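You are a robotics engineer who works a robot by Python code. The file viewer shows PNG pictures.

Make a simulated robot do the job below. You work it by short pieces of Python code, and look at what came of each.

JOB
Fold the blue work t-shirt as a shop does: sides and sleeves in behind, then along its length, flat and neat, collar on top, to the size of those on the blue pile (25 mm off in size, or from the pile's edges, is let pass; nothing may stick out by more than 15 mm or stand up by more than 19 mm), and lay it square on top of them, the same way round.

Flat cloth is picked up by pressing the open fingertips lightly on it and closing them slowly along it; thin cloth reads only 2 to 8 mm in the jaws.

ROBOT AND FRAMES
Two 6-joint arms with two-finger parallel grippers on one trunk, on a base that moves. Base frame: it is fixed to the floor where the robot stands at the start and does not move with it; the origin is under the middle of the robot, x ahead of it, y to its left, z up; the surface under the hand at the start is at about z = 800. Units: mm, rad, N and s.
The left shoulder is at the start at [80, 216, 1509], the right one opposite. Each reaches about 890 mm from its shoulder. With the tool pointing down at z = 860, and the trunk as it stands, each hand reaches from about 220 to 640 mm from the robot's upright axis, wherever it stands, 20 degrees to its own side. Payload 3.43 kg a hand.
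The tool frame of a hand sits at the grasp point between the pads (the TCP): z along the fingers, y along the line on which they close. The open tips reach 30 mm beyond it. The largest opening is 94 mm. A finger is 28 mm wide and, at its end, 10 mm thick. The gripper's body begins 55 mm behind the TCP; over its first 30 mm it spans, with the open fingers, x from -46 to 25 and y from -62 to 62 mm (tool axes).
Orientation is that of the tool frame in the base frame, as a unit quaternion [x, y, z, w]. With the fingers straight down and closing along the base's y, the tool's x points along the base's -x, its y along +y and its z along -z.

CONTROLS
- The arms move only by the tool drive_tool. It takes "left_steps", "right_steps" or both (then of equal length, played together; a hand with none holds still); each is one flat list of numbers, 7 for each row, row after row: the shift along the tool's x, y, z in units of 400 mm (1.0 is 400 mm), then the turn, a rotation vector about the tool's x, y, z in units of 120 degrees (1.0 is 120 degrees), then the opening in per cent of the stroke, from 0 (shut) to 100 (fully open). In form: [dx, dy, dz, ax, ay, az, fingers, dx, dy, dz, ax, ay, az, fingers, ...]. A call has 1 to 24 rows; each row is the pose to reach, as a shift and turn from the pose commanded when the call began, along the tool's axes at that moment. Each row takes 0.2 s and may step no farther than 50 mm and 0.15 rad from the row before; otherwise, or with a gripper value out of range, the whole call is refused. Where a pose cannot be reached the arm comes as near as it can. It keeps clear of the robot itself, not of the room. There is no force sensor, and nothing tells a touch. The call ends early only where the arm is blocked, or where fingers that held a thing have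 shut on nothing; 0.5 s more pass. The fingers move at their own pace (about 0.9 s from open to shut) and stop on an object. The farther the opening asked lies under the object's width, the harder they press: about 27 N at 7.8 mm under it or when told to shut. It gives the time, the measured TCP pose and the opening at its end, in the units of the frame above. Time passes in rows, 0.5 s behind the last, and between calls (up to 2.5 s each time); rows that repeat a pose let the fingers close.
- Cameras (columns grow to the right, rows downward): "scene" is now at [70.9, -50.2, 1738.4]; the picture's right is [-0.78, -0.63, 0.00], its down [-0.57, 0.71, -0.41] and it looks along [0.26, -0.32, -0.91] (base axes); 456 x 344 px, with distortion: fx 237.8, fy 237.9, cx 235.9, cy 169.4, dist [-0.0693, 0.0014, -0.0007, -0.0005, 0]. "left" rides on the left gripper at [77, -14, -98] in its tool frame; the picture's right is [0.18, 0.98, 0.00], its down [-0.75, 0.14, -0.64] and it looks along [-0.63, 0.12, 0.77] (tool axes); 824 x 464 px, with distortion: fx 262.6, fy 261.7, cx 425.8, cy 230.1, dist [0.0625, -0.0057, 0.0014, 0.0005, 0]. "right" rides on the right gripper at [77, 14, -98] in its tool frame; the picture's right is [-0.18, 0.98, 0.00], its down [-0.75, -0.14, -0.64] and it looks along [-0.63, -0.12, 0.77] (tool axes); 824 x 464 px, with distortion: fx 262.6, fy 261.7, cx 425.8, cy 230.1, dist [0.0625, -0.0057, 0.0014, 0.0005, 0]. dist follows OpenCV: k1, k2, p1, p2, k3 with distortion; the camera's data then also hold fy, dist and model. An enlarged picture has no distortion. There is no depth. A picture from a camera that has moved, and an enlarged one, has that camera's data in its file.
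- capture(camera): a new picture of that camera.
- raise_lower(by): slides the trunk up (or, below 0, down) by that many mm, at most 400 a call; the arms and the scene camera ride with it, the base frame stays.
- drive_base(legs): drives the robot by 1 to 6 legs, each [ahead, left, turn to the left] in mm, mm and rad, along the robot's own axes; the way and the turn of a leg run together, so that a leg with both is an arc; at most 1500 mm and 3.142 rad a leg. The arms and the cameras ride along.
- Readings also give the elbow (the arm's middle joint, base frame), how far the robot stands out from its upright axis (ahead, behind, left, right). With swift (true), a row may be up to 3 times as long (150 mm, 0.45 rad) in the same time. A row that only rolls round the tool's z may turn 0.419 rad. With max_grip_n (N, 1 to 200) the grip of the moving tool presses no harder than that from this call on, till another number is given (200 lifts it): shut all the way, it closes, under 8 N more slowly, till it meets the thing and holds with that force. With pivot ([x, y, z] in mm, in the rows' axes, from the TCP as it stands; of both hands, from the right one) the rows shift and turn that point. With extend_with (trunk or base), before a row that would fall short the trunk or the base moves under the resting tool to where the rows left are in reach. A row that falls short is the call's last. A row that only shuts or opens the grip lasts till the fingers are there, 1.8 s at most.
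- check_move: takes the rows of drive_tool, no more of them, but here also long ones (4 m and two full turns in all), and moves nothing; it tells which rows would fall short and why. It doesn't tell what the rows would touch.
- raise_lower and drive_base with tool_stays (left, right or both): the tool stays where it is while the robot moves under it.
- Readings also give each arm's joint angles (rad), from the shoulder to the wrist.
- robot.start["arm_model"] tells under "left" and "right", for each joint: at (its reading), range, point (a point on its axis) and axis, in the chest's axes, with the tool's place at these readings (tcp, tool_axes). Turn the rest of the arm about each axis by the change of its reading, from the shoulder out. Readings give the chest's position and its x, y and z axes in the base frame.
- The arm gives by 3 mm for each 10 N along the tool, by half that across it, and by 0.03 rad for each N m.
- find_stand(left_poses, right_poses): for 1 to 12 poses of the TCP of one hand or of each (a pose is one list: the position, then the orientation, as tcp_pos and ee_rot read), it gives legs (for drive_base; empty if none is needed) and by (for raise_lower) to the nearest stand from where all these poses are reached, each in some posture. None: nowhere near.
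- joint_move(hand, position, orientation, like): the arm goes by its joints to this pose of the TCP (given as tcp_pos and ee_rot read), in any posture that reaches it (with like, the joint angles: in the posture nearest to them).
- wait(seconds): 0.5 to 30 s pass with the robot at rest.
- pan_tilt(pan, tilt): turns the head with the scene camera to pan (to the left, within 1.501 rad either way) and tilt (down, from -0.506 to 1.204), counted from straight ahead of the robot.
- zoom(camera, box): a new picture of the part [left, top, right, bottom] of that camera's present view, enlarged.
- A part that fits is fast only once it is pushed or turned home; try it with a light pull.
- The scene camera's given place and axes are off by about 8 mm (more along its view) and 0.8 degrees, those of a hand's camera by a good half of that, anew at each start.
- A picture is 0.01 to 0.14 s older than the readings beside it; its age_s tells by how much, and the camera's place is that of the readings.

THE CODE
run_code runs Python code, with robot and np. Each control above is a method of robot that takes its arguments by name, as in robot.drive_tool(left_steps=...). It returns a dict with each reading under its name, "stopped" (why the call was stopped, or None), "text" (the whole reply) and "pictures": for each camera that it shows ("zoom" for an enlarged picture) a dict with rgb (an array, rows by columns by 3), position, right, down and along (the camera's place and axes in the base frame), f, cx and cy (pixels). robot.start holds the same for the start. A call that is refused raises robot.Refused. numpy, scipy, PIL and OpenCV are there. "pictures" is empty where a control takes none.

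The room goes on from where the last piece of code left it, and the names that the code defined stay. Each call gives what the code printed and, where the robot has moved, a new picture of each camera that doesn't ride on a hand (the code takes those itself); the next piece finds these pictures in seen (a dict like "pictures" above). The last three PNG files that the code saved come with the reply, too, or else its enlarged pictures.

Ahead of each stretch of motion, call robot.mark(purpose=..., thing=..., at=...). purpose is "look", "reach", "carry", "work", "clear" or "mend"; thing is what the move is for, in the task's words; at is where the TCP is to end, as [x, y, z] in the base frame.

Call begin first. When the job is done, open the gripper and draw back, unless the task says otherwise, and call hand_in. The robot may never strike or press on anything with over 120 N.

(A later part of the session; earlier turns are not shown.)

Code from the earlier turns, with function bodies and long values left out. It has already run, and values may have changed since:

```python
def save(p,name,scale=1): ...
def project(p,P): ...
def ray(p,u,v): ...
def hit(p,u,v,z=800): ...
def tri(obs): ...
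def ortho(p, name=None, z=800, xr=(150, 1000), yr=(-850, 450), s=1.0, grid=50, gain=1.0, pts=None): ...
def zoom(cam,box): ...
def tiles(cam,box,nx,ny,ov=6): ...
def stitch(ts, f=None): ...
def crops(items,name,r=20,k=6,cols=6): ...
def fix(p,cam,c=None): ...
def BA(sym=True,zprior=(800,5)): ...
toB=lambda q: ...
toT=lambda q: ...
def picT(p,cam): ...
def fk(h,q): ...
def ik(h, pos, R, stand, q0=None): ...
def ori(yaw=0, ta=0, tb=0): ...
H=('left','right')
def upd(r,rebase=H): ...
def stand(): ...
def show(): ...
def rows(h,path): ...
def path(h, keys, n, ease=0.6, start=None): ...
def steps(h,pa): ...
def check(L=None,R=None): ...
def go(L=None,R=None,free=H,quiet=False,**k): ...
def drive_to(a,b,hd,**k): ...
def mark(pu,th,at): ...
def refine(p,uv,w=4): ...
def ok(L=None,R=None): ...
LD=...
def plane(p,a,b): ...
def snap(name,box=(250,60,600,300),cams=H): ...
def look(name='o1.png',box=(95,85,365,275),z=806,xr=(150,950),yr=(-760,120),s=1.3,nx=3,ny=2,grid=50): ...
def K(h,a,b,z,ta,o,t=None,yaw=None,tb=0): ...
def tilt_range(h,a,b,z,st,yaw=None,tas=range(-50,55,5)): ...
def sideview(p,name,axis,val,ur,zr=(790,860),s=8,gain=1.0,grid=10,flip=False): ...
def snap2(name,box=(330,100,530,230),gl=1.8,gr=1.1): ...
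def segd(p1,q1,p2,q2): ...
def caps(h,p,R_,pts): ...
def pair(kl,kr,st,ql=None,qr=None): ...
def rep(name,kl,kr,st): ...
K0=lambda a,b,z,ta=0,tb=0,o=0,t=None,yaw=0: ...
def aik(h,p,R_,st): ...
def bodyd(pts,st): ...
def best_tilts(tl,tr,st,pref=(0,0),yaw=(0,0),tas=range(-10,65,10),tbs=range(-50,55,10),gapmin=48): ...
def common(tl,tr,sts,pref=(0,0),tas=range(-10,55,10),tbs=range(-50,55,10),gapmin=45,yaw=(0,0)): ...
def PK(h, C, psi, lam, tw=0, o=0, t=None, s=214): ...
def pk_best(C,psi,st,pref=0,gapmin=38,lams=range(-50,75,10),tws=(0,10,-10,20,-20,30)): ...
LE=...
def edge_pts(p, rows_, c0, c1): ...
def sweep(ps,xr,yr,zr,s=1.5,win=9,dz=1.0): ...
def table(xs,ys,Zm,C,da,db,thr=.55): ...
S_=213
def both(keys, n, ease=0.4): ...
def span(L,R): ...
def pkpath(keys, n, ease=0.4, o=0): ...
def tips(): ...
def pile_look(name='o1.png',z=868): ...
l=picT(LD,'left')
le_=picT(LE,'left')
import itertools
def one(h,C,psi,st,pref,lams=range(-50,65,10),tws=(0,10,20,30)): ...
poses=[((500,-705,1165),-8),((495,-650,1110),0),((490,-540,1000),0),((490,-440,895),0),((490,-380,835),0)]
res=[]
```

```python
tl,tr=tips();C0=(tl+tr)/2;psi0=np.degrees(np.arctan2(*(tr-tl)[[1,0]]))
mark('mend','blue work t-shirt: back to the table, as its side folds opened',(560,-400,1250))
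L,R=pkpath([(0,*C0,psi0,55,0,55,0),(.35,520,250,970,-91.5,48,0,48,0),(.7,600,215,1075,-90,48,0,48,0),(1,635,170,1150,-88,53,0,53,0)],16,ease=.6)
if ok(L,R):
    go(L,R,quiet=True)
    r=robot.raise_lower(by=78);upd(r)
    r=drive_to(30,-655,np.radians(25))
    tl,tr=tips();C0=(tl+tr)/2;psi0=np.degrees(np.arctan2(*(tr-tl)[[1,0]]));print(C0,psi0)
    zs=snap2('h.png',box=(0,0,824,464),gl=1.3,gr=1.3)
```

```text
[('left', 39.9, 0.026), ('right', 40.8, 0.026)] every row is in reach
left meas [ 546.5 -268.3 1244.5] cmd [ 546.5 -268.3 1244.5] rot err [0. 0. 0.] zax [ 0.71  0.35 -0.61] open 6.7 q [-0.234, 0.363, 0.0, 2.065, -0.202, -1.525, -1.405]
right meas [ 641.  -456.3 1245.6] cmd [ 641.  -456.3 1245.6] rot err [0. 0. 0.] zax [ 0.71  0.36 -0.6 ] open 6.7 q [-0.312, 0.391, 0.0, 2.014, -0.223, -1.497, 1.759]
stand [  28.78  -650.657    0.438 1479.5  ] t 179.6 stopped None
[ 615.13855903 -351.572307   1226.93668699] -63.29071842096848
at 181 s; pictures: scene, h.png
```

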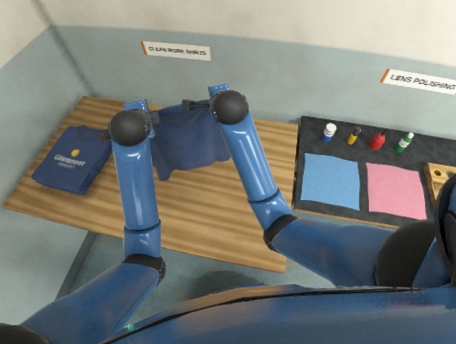

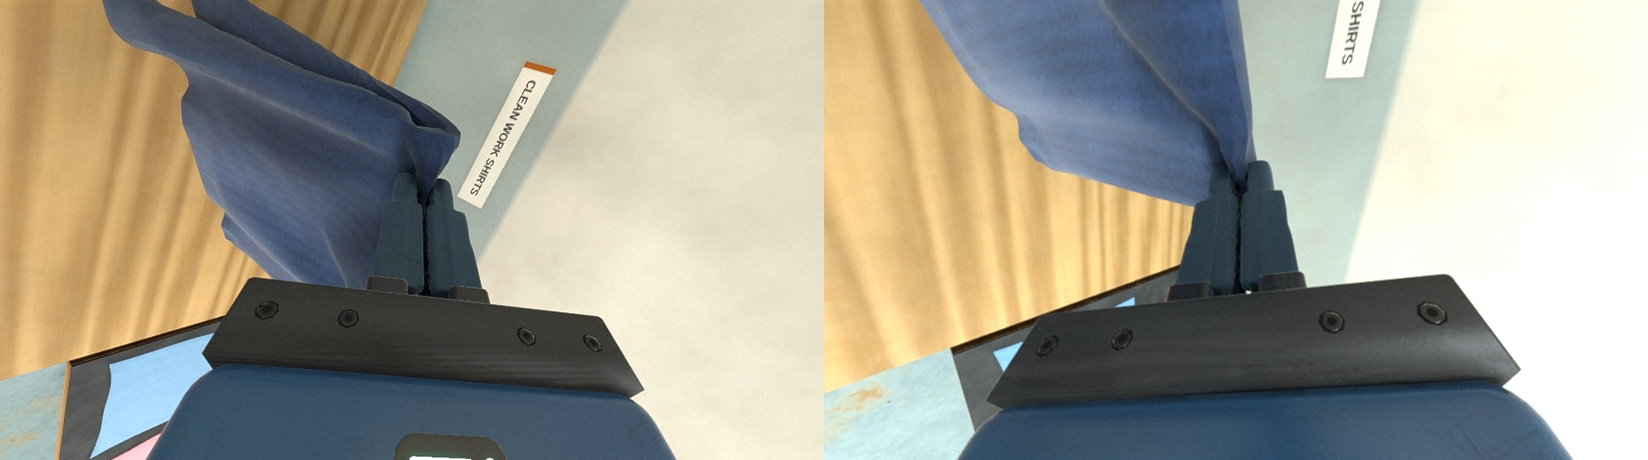

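```python
import inspect
show()
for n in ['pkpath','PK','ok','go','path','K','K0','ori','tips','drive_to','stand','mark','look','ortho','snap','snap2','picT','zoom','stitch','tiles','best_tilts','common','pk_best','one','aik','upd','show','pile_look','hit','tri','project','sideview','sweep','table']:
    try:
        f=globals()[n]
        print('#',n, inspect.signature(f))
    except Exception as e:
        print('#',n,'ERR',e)
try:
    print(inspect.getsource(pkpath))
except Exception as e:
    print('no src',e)
print(tips())
```

```text
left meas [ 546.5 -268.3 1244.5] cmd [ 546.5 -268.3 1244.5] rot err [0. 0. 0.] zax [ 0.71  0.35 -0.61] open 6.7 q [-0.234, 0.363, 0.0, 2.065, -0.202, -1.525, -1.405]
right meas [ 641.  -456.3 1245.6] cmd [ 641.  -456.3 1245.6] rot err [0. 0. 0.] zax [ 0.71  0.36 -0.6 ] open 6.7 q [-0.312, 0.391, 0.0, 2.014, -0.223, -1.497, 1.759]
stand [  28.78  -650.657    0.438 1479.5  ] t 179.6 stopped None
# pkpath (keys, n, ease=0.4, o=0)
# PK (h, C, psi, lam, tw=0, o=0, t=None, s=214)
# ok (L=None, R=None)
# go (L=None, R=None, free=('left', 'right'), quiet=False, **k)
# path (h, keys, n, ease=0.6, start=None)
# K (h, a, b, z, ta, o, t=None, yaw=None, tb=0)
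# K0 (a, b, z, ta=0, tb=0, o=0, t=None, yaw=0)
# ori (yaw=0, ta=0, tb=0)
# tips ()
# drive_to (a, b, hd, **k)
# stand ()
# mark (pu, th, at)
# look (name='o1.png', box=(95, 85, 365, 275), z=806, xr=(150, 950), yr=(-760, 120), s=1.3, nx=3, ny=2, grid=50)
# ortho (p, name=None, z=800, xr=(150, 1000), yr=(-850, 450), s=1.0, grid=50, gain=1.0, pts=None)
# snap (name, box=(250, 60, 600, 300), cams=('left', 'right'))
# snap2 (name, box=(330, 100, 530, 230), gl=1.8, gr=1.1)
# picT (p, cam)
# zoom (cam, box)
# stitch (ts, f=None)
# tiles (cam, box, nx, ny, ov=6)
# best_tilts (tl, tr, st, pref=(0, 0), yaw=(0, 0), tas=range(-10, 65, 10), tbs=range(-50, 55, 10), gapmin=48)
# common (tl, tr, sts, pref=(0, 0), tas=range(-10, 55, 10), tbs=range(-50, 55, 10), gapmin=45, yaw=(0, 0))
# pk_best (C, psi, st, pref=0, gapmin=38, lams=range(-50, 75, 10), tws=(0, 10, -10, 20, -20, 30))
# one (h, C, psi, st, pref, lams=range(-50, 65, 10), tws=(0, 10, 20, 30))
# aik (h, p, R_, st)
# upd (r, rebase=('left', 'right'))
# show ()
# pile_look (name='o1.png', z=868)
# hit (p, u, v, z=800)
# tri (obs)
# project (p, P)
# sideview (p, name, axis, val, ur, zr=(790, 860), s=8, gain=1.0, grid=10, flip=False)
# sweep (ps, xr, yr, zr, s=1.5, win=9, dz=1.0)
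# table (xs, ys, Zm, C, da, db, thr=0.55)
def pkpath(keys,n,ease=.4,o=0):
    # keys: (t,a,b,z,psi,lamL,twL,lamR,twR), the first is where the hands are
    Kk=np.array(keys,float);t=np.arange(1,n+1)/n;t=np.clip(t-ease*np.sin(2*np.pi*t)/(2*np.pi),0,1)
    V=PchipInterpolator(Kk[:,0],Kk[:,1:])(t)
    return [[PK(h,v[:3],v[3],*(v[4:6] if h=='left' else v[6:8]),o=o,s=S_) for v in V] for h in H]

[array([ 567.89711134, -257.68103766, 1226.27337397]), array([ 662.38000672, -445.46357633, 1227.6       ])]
at 181 s; pictures: none, as the robot has not moved
```

```python
r=robot.capture(camera='scene')
from PIL import Image
Image.fromarray(r['pictures']['scene']['rgb']).resize((1368,1032),Image.LANCZOS).save('s.png')
```

```text
at 181 s; pictures: s.png
```

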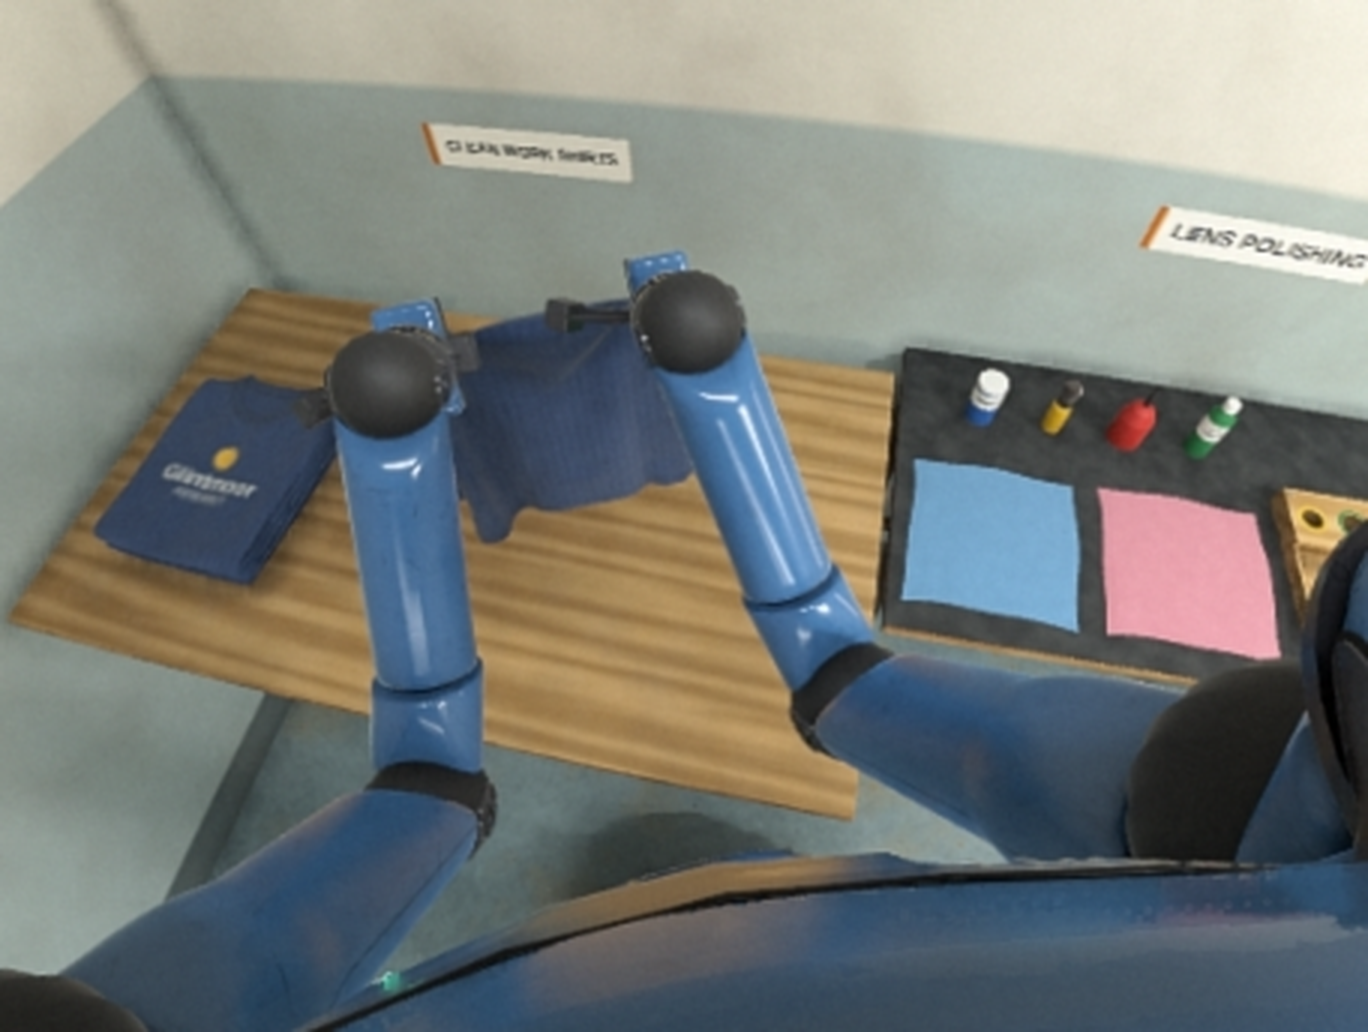

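```python
pl=robot.capture(camera='left')['pictures']['left'];pr=robot.capture(camera='right')['pictures']['right']
Image.fromarray(np.vstack([np.clip(pl['rgb']*1.6,0,255).astype(np.uint8),pr['rgb']])).resize((1236,1392),Image.LANCZOS).save('h.png')
print(S_)
```

```text
213
at 181 s; pictures: h.png
```

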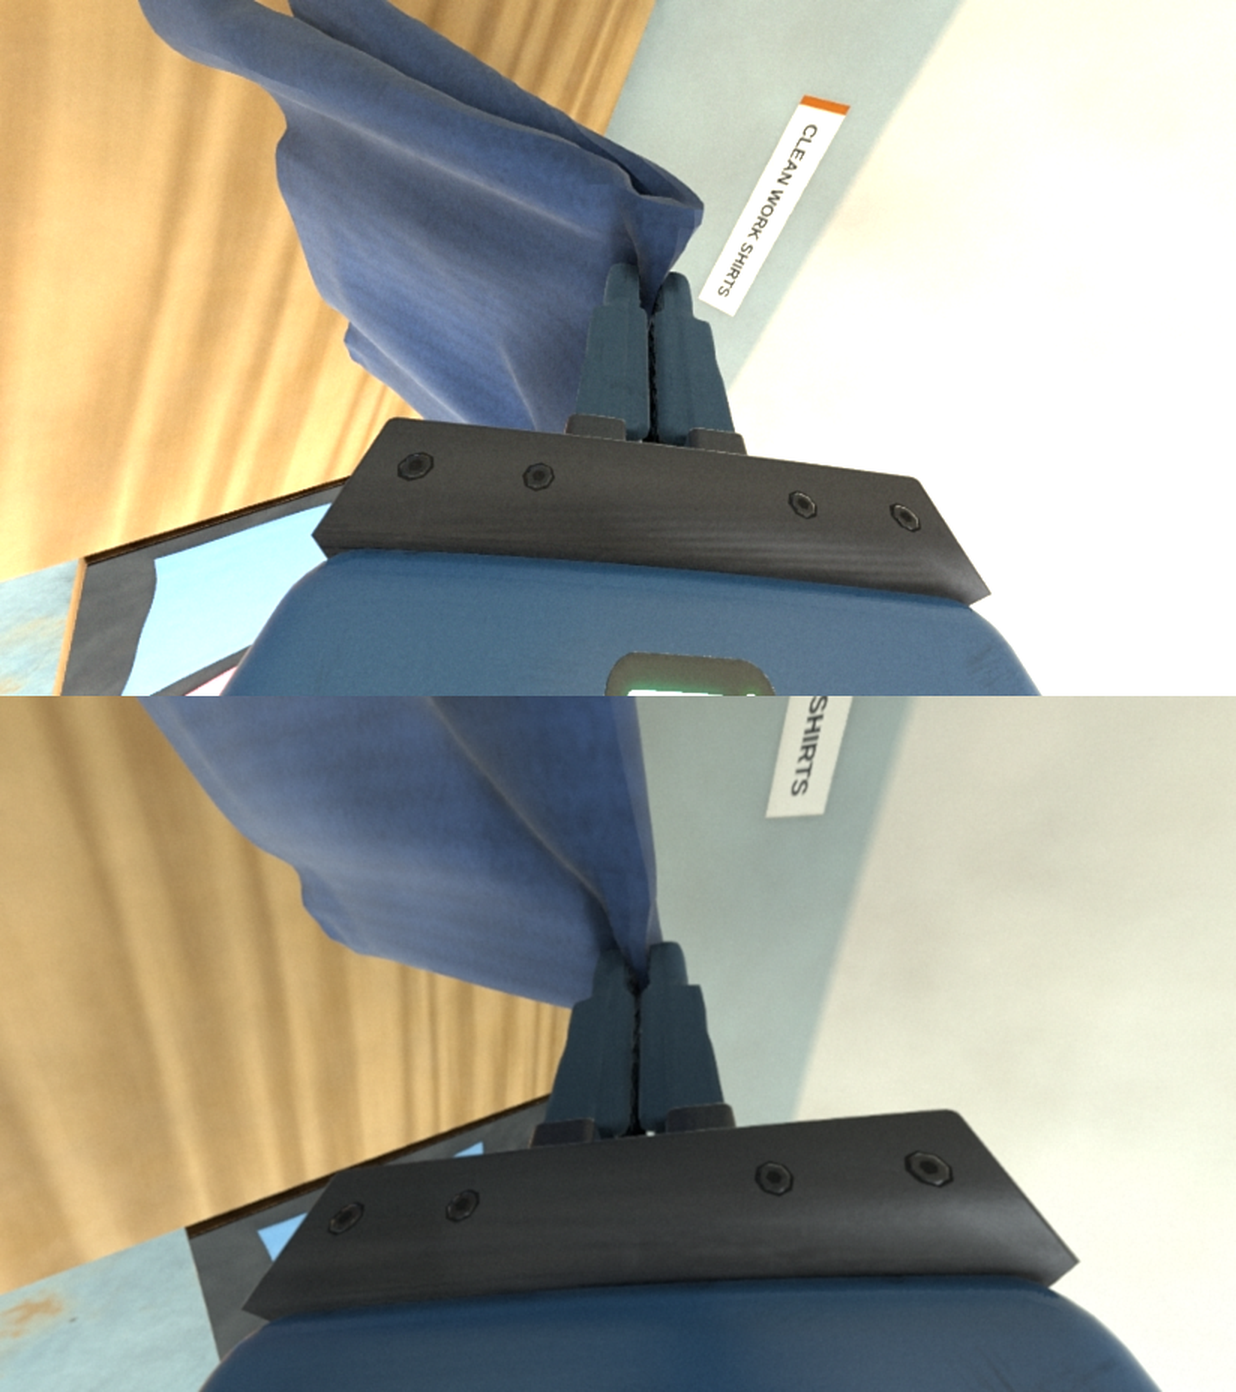

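```python
k0=(0,615.1,-351.6,1227,-63.3,53,0,53,0)
keysA=[k0,(.2,590,-480,1205,-58,50,0,50,0),(.45,560,-640,1195,-45,40,22,50,0),(.62,535,-700,1165,-33,10,32,50,0),(.75,520,-650,1110,-22,0,28,40,0),(.88,505,-590,1050,-10,0,18,22,0),(1,497,-540,1000,-3,8,10,10,0)]
L,R=pkpath(keysA,24,ease=.3)
print(ok(L,R))
st=stand()
for i,(l,r_) in enumerate(zip(L,R)):
    ol,or_=aik('left',l[0],l[1],st),aik('right',r_[0],r_[1],st)
    g=min(segd(x[0],x[1],y[0],y[1])-x[2]-y[2] for x in caps('left',l[0],l[1],ol[1]) for y in caps('right',r_[0],r_[1],or_[1])) if ol and or_ else None
    print(i,np.round(l[0]+30*l[1][:,2]),np.round(r_[0]+30*r_[1][:,2]),None if not ol else round(ol[0],2),None if not or_ else round(or_[0],2),None if g is None else round(g))
```

```text
[('left', 36.6, 0.213), ('right', 36.4, 0.127)] every row is in reach
False
0 [ 563. -276. 1223.] [ 660. -465. 1223.] 0.48 0.49 43
1 [ 558. -296. 1219.] [ 657. -484. 1219.] 0.46 0.46 43
2 [ 552. -317. 1215.] [ 655. -504. 1215.] 0.44 0.42 43
3 [ 547. -339. 1211.] [ 652. -525. 1211.] 0.41 0.38 43
4 [ 540. -364. 1208.] [ 649. -547. 1208.] 0.38 0.33 43
5 [ 533. -391. 1205.] [ 646. -572. 1205.] 0.33 0.29 43
6 [ 525. -422. 1203.] [ 644. -599. 1203.] 0.29 0.26 47
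7 [ 517. -457. 1201.] [ 642. -629. 1201.] 0.25 0.23 56
8 [ 507. -494. 1200.] [ 640. -660. 1200.] 0.23 0.22 70
9 [ 497. -530. 1198.] [ 638. -690. 1198.] 0.23 0.23 85
10 [ 486. -563. 1195.] [ 636. -714. 1195.] 0.22 0.25 99
11 [ 473. -593. 1190.] [ 632. -735. 1190.] 0.17 0.22 112
12 [ 461. -621. 1180.] [ 628. -752. 1180.] 0.12 0.18 126
13 [ 448. -640. 1168.] [ 625. -759. 1168.] 0.13 0.16 122
14 [ 438. -640. 1152.] [ 623. -746. 1152.] 0.13 0.15 118
15 [ 429. -624. 1130.] [ 621. -717. 1130.] 0.15 0.14 120
16 [ 420. -609. 1108.] [ 619. -687. 1108.] 0.17 0.14 118
17 [ 413. -597. 1088.] [ 616. -660. 1088.] 0.16 0.12 105
18 [ 406. -584. 1069.] [ 613. -634. 1069.] 0.14 0.1 91
19 [ 401. -573. 1052.] [ 610. -612. 1052.] 0.13 0.1 82
20 [ 397. -563. 1038.] [ 608. -592. 1038.] 0.13 0.11 76
21 [ 394. -553. 1024.] [ 606. -575. 1024.] 0.12 0.12 70
22 [ 392. -544. 1012.] [ 605. -560. 1012.] 0.11 0.14 65
23 [ 391. -534. 1000.] [ 603. -546. 1000.] 0.1 0.16 51
at 181 s; pictures: scene
```

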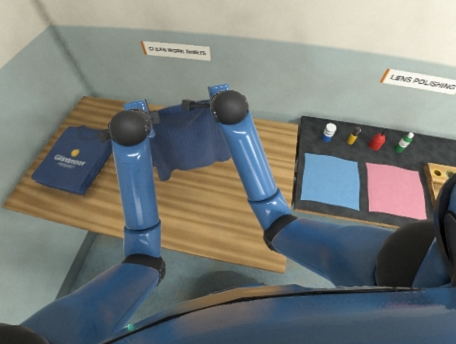

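```python
keysA=[k0,(.25,590,-470,1207,-58,50,2,50,0),(.62,560,-625,1195,-45,36,22,50,0),(1,533,-690,1168,-32,10,32,50,0)]
L,R=pkpath(keysA,18,ease=.5)
g_=ok(L,R)
st=stand()
def audit(L,R,st=None):
    st=stand() if st is None else st
    out=[]
    for l,r_ in zip(L,R):
        ol,or_=aik('left',l[0],l[1],st),aik('right',r_[0],r_[1],st)
        g=min(segd(x[0],x[1],y[0],y[1])-x[2]-y[2] for x in caps('left',l[0],l[1],ol[1]) for y in caps('right',r_[0],r_[1],or_[1])) if ol and or_ else None
        out.append((None if not ol else round(ol[0],2),None if not or_ else round(or_[0],2),None if g is None else round(g)))
    return out
print(audit(L,R))
kA=keysA[-1]
keysB=[(0,)+kA[1:],(.17,520,-645,1112,-21,0,28,40,0),(.35,505,-588,1052,-10,0,18,22,0),(.5,497,-538,1000,-3,8,10,10,0),(.8,492,-438,895,0,10,0,10,0),(1,490,-372,835,0,10,0,33,8)]
LB,RB=pkpath(keysB,24,ease=.4)
print(audit(LB,RB))
```

```text
[('left', 40.6, 0.095), ('right', 35.7, 0.055)] every row is in reach
[(np.float64(0.48), np.float64(0.49), 43), (np.float64(0.46), np.float64(0.48), 44), (np.float64(0.45), np.float64(0.44), 44), (np.float64(0.42), np.float64(0.39), 45), (np.float64(0.39), np.float64(0.35), 47), (np.float64(0.34), np.float64(0.3), 49), (np.float64(0.28), np.float64(0.26), 55), (np.float64(0.23), np.float64(0.23), 68), (np.float64(0.2), np.float64(0.23), 83), (np.float64(0.17), np.float64(0.24), 96), (np.float64(0.15), np.float64(0.25), 106), (np.float64(0.12), np.float64(0.23), 114), (np.float64(0.11), np.float64(0.21), 122), (np.float64(0.11), np.float64(0.19), 128), (np.float64(0.1), np.float64(0.18), 130), (np.float64(0.11), np.float64(0.17), 127), (np.float64(0.11), np.float64(0.16), 124), (np.float64(0.11), np.float64(0.16), 122)]
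[(np.float64(0.12), np.float64(0.15), 123), (np.float64(0.12), np.float64(0.15), 123), (np.float64(0.13), np.float64(0.15), 123), (np.float64(0.14), np.float64(0.14), 123), (np.float64(0.15), np.float64(0.14), 121), (np.float64(0.16), np.float64(0.13), 116), (np.float64(0.15), np.float64(0.12), 106), (np.float64(0.14), np.float64(0.1), 95), (np.float64(0.13), np.float64(0.09), 85), (np.float64(0.12), np.float64(0.1), 75), (np.float64(0.1), np.float64(0.11), 64), (np.float64(0.1), np.float64(0.16), 52), (np.float64(0.12), np.float64(0.24), 51), (np.float64(0.14), np.float64(0.32), 45), (np.float64(0.17), np.float64(0.4), 41), (np.float64(0.2), np.float64(0.48), 41), (np.float64(0.25), np.float64(0.55), 43), (np.float64(0.29), np.float64(0.47), 43), (np.float64(0.33), np.float64(0.39), 42), (np.float64(0.37), np.float64(0.35), 40), (np.float64(0.41), np.float64(0.33), 39), (np.float64(0.44), np.float64(0.31), 39), (np.float64(0.46), np.float64(0.27), 41), (np.float64(0.49), np.float64(0.22), 43)]
at 181 s; pictures: scene
```

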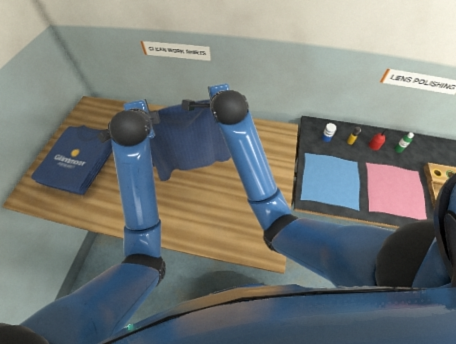

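```python
mark('mend','blue work t-shirt: lay it back on the table to close the side folds again',(490,-372,865))
if g_: go(L,R,free=())
pl=robot.capture(camera='left')['pictures']['left'];pr=robot.capture(camera='right')['pictures']['right']
Image.fromarray(np.vstack([np.clip(pl['rgb']*1.3,0,255).astype(np.uint8),pr['rgb']])).resize((1236,1392),Image.LANCZOS).save('h.png')
Image.fromarray(robot.capture(camera='scene')['pictures']['scene']['rgb']).resize((1368,1032),Image.LANCZOS).save('s.png')
```

```text
left meas [ 426.6 -629.3 1193.3] cmd [ 426.9 -628.9 1193.1] rot err [0.003 0.001 0.   ] zax [ 0.53 -0.15 -0.84] open 6.3 q [-0.953, 0.258, 0.0, 2.213, -0.134, -1.901, -0.175]
right meas [ 611.  -765.8 1186.8] cmd [ 611.1 -765.9 1187.3] rot err [ 0.001  0.    -0.006] zax [ 0.41  0.65 -0.64] open 6.5 q [0.686, 0.147, 0.0, 2.185, 0.859, -1.845, 0.775]
stand [  28.977 -652.549    0.438 1479.5  ] t 186.0 stopped None
at 187 s; pictures: scene, h.png, s.png
```

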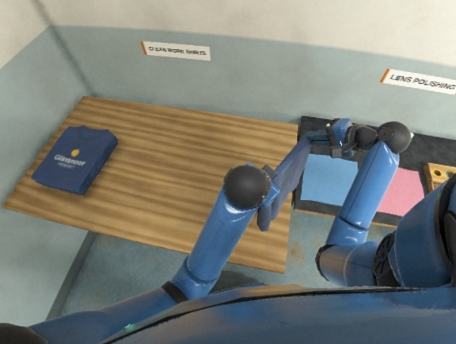

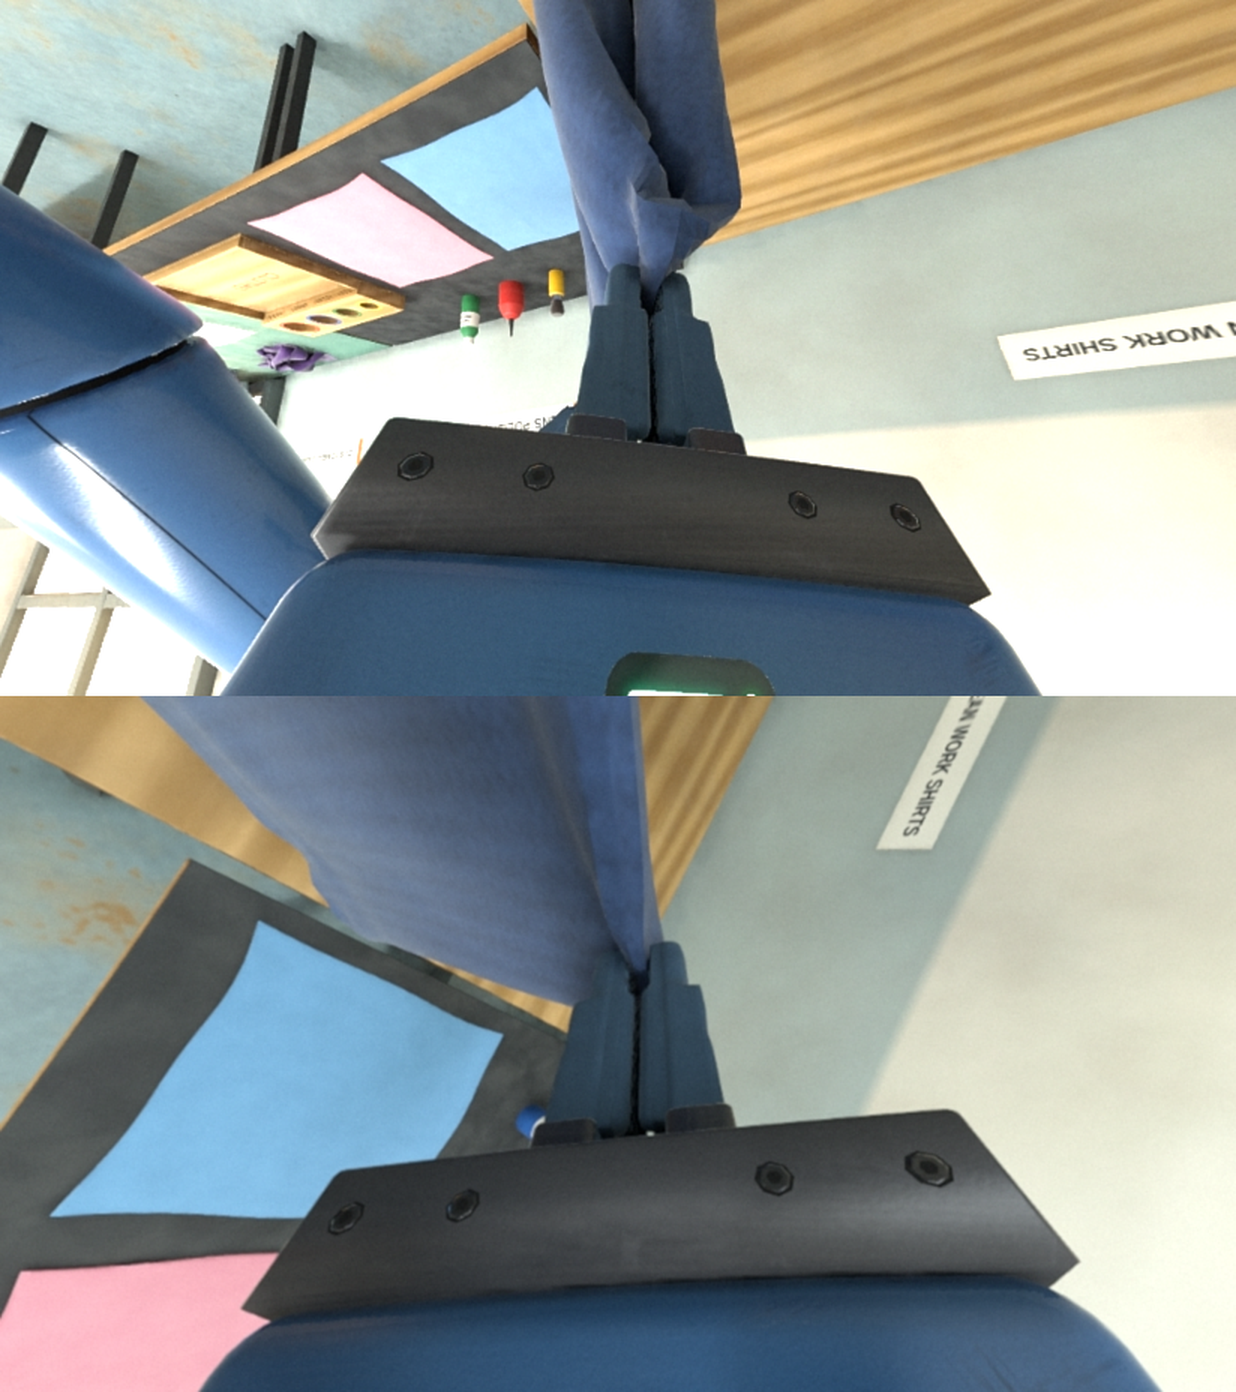

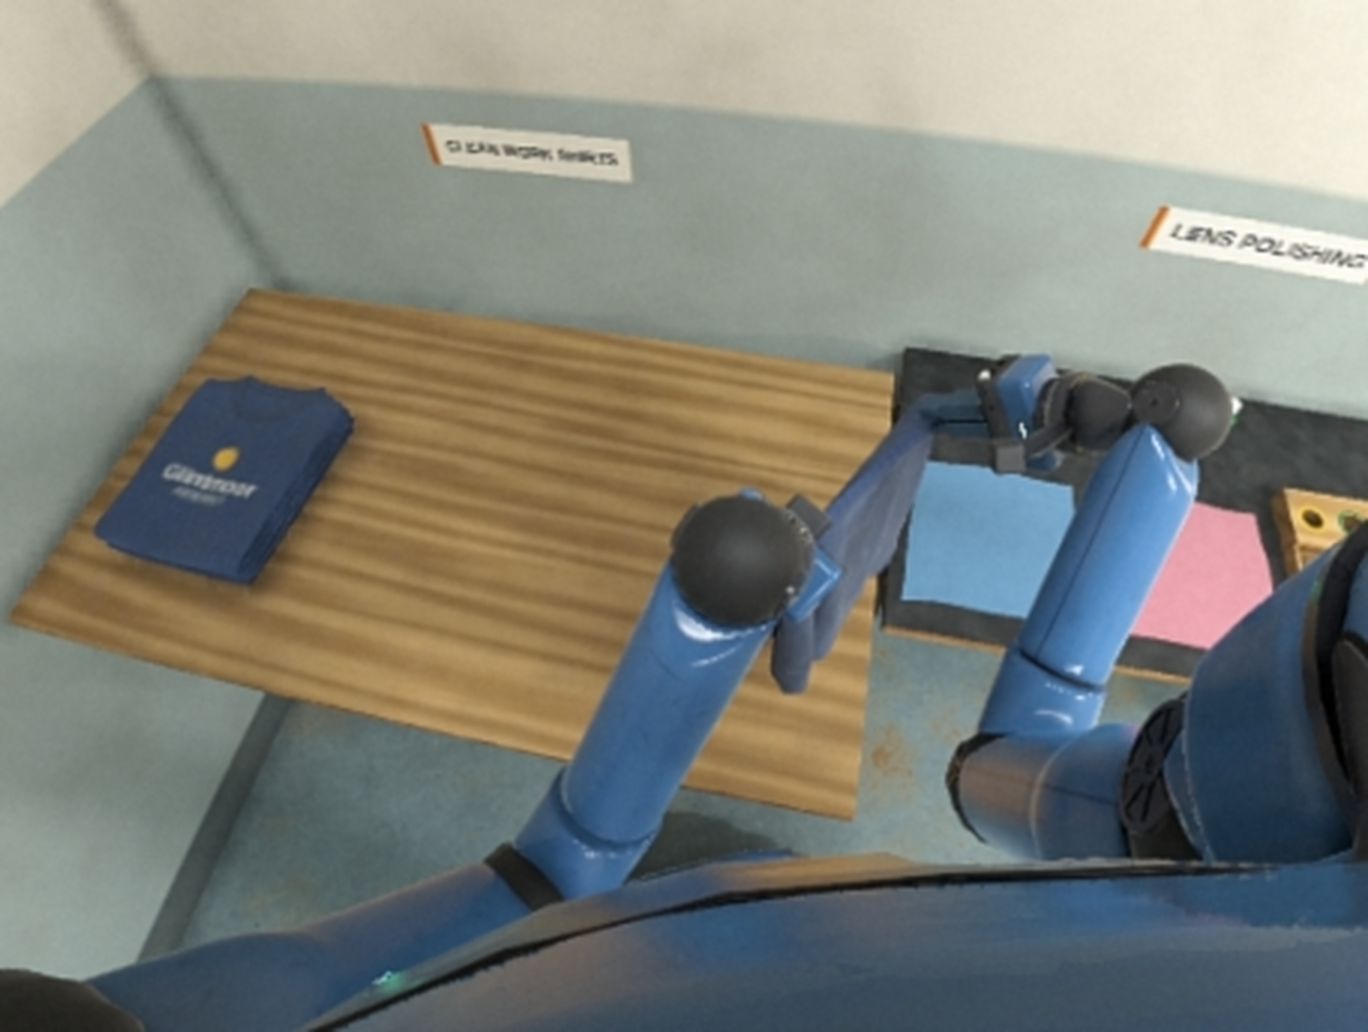

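```python
for C,psi in [((522,-630,1118),-22),((508,-555,1058),-10),((499,-492,1003),-3),((494,-440,950),0),((492,-385,895),0),((490,-325,835),0)]:
    print(C,psi,pk_best(C,psi,stand(),pref=10,gapmin=36,lams=range(-20,60,5),tws=(0,5,10,15,20,25,30,-5,-10)))
```

```text
(522, -630, 1118) -22 ((10, 25), (30, 5), 94)
(508, -555, 1058) -10 ((-5, 15), (20, 0), 93)
(499, -492, 1003) -3 ((-10, 5), (10, 0), 66)
(494, -440, 950) 0 ((10, 0), (10, 0), 43)
(492, -385, 895) 0 ((10, 0), (10, 0), 44)
(490, -325, 835) 0 ((10, 0), (35, 15), 37)
at 187 s; pictures: none, as the robot has not moved
```

```python
keysB=[(0,)+kA[1:],(.2,522,-630,1118,-22,5,26,38,2),(.39,508,-555,1058,-10,0,16,22,0),(.55,499,-492,1003,-3,0,6,12,0),(.68,494,-440,950,0,8,0,10,0),(.83,492,-385,895,0,10,0,16,2),(1,490,-325,836,0,10,0,33,12)]
LB,RB=pkpath(keysB,24,ease=.4)
g_=ok(LB,RB);print(g_);print([tuple(None if x is None else float(x) for x in t) for t in audit(LB,RB)])
```

```text
[('left', 29.3, 0.092), ('right', 35.6, 0.107)] every row is in reach
True
[(0.11, 0.16, 124.0), (0.11, 0.16, 125.0), (0.11, 0.16, 125.0), (0.1, 0.16, 125.0), (0.1, 0.15, 123.0), (0.1, 0.15, 119.0), (0.09, 0.14, 114.0), (0.08, 0.12, 108.0), (0.07, 0.11, 102.0), (0.07, 0.12, 93.0), (0.06, 0.14, 82.0), (0.05, 0.17, 70.0), (0.06, 0.23, 60.0), (0.07, 0.32, 50.0), (0.1, 0.41, 44.0), (0.16, 0.51, 43.0), (0.22, 0.51, 42.0), (0.28, 0.41, 41.0), (0.33, 0.31, 39.0), (0.37, 0.25, 38.0), (0.41, 0.2, 37.0), (0.45, 0.15, 36.0), (0.48, 0.1, 37.0), (0.51, 0.05, 38.0)]
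at 187 s; pictures: scene
```

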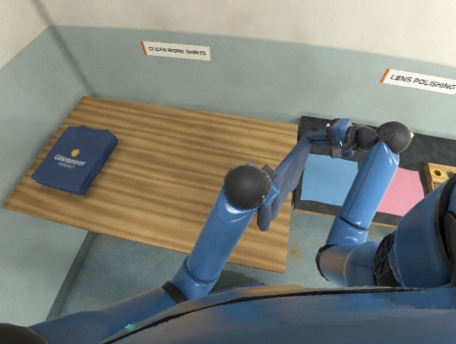

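```python
for st in [(-10,-486,np.radians(10),1479.5),(-10,-486,np.radians(10),1440),(0,-460,np.radians(15),1440),(10,-500,np.radians(20),1440)]:
    print(st)
    for C,psi,pf in [((494,-440,950),0,5),((492,-385,895),0,5),((490,-325,830),0,-20)]:
        print('  ',C,psi,pk_best(C,psi,np.array(st),pref=pf,gapmin=36,lams=range(-40,60,5),tws=(0,5,10,15,20,-5,-10)))
```

```text
(-10, -486, np.float64(0.17453292519943295), 1479.5)
   (494, -440, 950) 0 ((0, 0), (15, 0), 39)
   (492, -385, 895) 0 ((0, 0), (5, 0), 42)
   (490, -325, 830) 0 ((-20, 0), (15, 15), 51)
(-10, -486, np.float64(0.17453292519943295), 1440)
   (494, -440, 950) 0 ((-10, 0), (5, 0), 50)
   (492, -385, 895) 0 ((5, 0), (15, 0), 38)
   (490, -325, 830) 0 ((-20, 0), (15, 5), 64)
(0, -460, np.float64(0.2617993877991494), 1440)
   (494, -440, 950) 0 ((-5, 0), (10, 0), 38)
   (492, -385, 895) 0 ((0, 0), (10, 0), 37)
   (490, -325, 830) 0 ((-20, 0), (0, 0), 54)
(10, -500, np.float64(0.3490658503988659), 1440)
   (494, -440, 950) 0 ((-5, 0), (5, 0), 39)
   (492, -385, 895) 0 ((0, 0), (5, 0), 37)
   (490, -325, 830) 0 ((-20, 0), (0, 0), 54)
at 187 s; pictures: none, as the robot has not moved
```

```python
if g_: go(LB,RB,free=())
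S=look('o1.png',box=(130,110,330,290),z=815,xr=(270,750),yr=(-780,-220),s=2,nx=3,ny=3)
Image.fromarray(S['rgb']).save('s.png')
```

```text
left meas [ 383.  -330.4  866.3] cmd [ 383.5 -330.2  865.5] rot err [ 0.    -0.001  0.004] zax [ 0.    0.17 -0.98] open 6.3 q [-0.286, 0.072, 0.0, 1.45, -0.173, -1.497, -0.14]
right meas [ 590.7 -340.6  861.1] cmd [ 590.3 -341.   860.6] rot err [ 0.002 -0.001  0.002] zax [ 0.21  0.54 -0.82] open 6.3 q [-0.36, 0.635, 0.0, 0.45, 0.438, -0.559, 0.548]
stand [  28.467 -652.528    0.438 1479.5  ] t 192.4 stopped None
at 198 s; pictures: scene, o1.png, s.png
```

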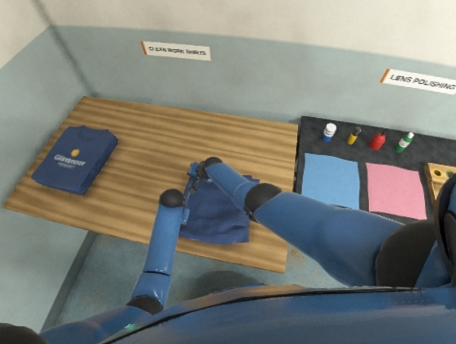

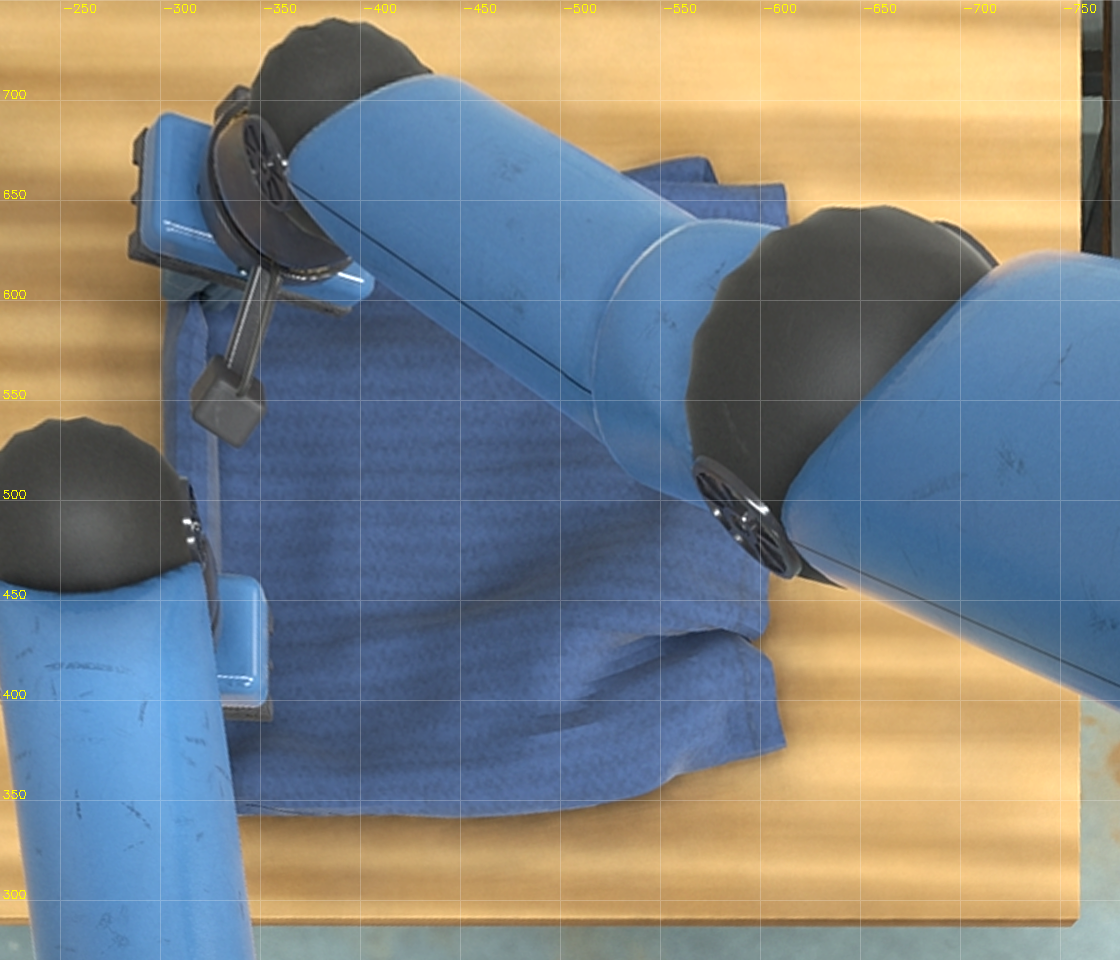

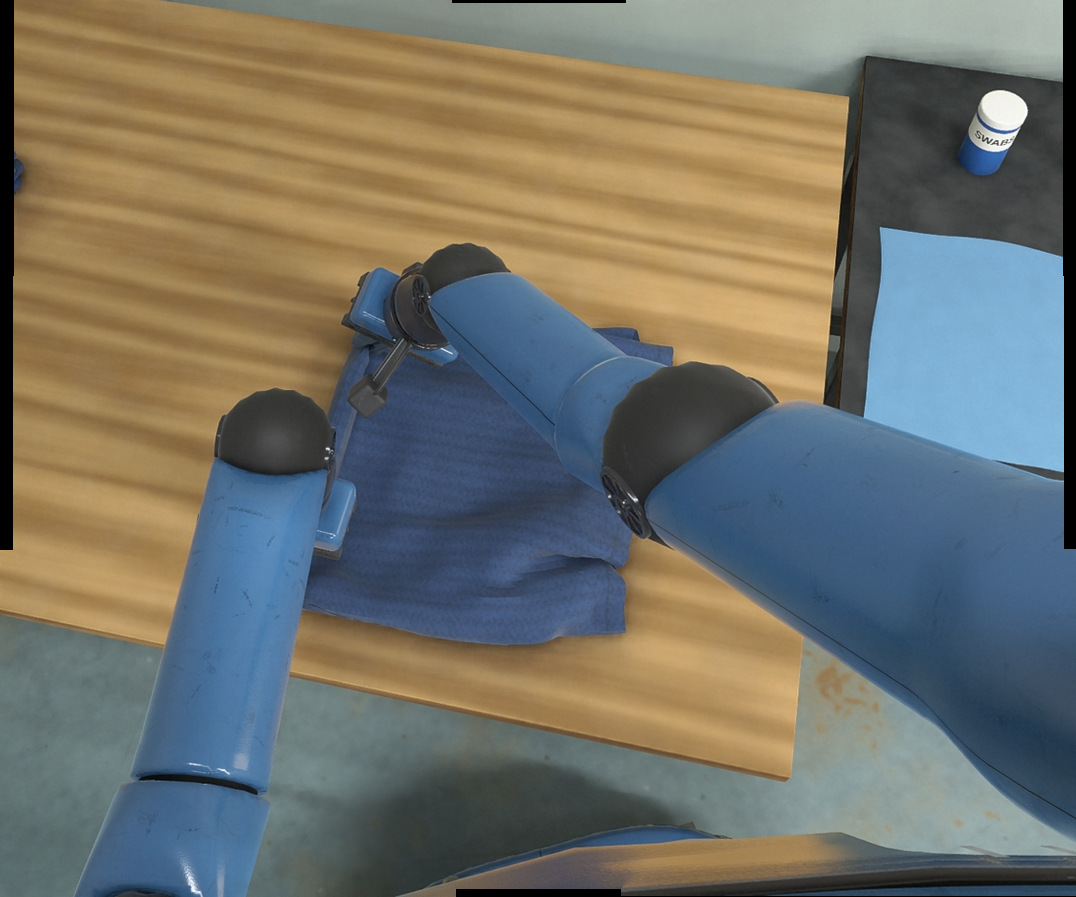

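```python
pl=robot.capture(camera='left')['pictures']['left'];pr=robot.capture(camera='right')['pictures']['right']
Image.fromarray(np.vstack([np.clip(pl['rgb']*1.3,0,255).astype(np.uint8),np.clip(pr['rgb']*1.3,0,255).astype(np.uint8)])).resize((1236,1392),Image.LANCZOS).save('h.png')
zl=zoom('left',(0,0,420,300));zr=zoom('right',(0,0,420,300))
Image.fromarray(np.vstack([np.clip(zl['rgb']*1.4,0,255).astype(np.uint8),np.clip(zr['rgb']*1.4,0,255).astype(np.uint8)])).save('z.png')
```

```text
at 204 s; pictures: h.png, z.png
```

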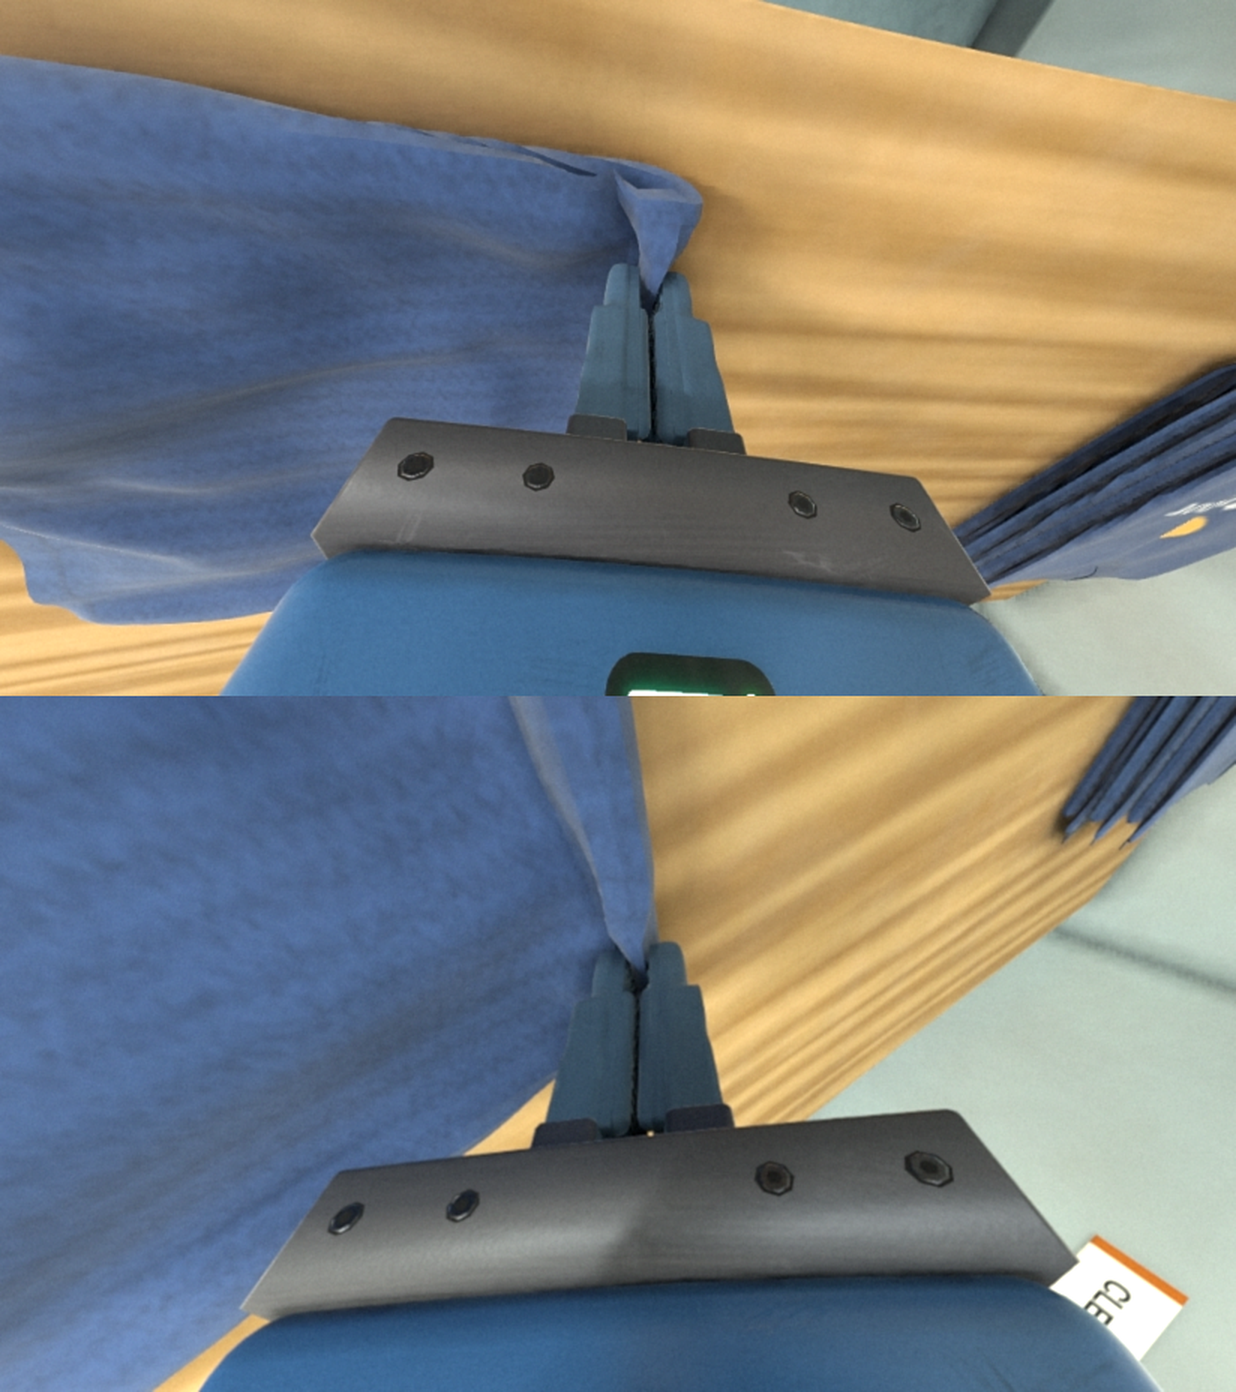

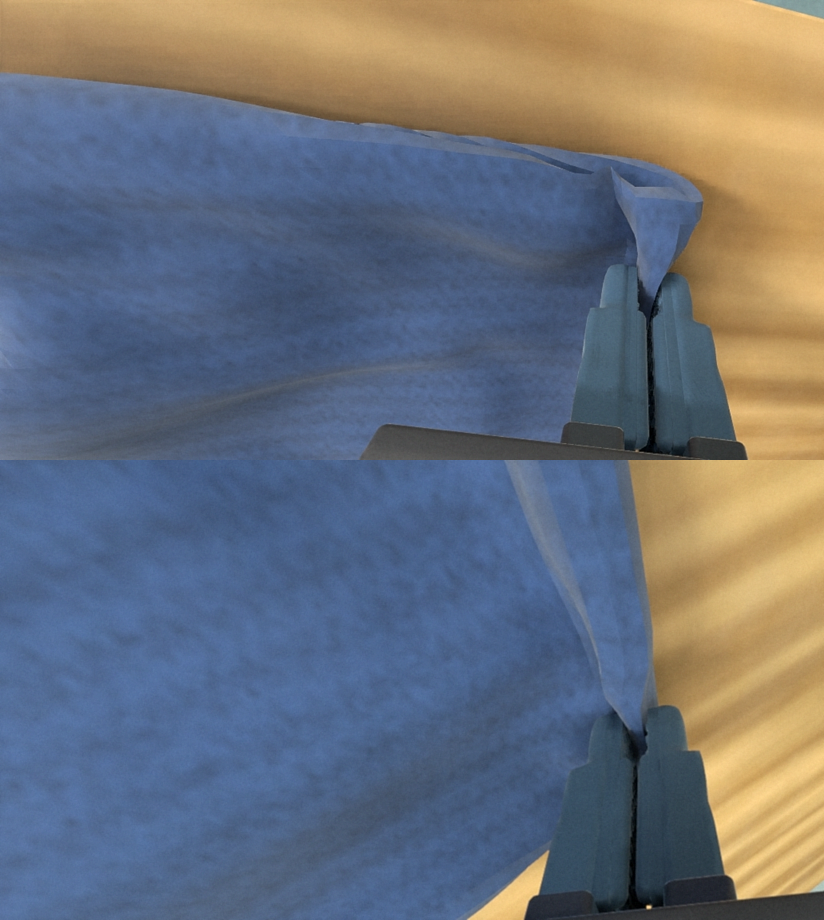

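```python
st=stand()
for z in (802,900,935):
  for b in (-605,-520,-470):
    print(z,b,best_tilts((405,b,z),(628,b,z),st,pref=(0,5),tas=range(-10,45,5),tbs=range(-30,45,5),gapmin=38))
for ch in (1440,1400):
  s2=st.copy();s2[3]=ch
  print(ch,[best_tilts((405,b,z),(628,b,z),s2,pref=(0,5),tas=range(-10,45,5),tbs=range(-30,45,5),gapmin=38) for b,z in((-605,802),(-500,935),(-440,810))])
```

```text
802 -605 ((0, 0), (0, 5), 40)
802 -520 ((0, 5), (0, 10), 53)
802 -470 ((0, 5), (5, 15), 45)
900 -605 ((5, -5), (0, 5), 42)
900 -520 ((0, 5), (0, 10), 38)
900 -470 ((0, 5), (0, 5), 45)
935 -605 ((5, -5), (0, 5), 42)
935 -520 ((0, 0), (0, 5), 43)
935 -470 ((0, 5), (0, 5), 41)
1440 [((0, -5), (0, 5), 42), ((0, 0), (0, 5), 50), ((0, 5), (0, 10), 53)]
1400 [((5, -5), (0, 5), 44), ((10, 5), (0, 5), 53), ((0, 5), (0, 5), 53)]
at 204 s; pictures: none, as the robot has not moved
```

```python
tl,tr=tips()
L=path('left',[K0(tl[0],tl[1],tl[2],0,10,0,.08),K0(tl[0],tl[1]+1,tl[2]+2,0,10,26,.25),K0(tl[0]+3,tl[1]-3,880,0,5,36,.42),K0(398,-470,915,0,0,36,.7),K0(403,-622,885,2,-4,36,1)],22,ease=.3)
R=path('right',[K0(tr[0],tr[1],tr[2],12,33,0,.08),K0(tr[0],tr[1]+1,tr[2]+2,12,33,26,.25),K0(tr[0]+2,tr[1]-22,880,8,27,36,.42),K0(618,-480,915,0,12,36,.7),K0(630,-622,885,0,4,36,1)],22,ease=.3)
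L=L[1:];R=R[1:]
g_=ok(L,R);print(g_);print([tuple(None if x is None else float(x) for x in t) for t in audit(L,R)]);print([round(x[2]) for x in L])
```

```text
[('left', 38.2, 0.029), ('right', 32.3, 0.062)] every row is in reach
True
[(0.51, 0.05, 38.0), (0.51, 0.05, 38.0), (0.51, 0.05, 38.0), (0.51, 0.05, 38.0), (0.51, 0.05, 38.0), (0.5, 0.06, 38.0), (0.45, 0.15, 41.0), (0.39, 0.27, 47.0), (0.35, 0.36, 53.0), (0.31, 0.45, 55.0), (0.27, 0.55, 55.0), (0.24, 0.64, 55.0), (0.23, 0.55, 56.0), (0.24, 0.5, 58.0), (0.25, 0.47, 59.0), (0.27, 0.45, 60.0), (0.3, 0.44, 54.0), (0.32, 0.43, 47.0), (0.35, 0.43, 41.0), (0.38, 0.43, 34.0), (0.42, 0.44, 28.0)]
[0, 3, 9, 15, 22, 27, 31, 34, 36, 36, 36, 36, 36, 36, 36, 36, 36, 36, 36, 36, 36]
at 207 s; pictures: scene
```

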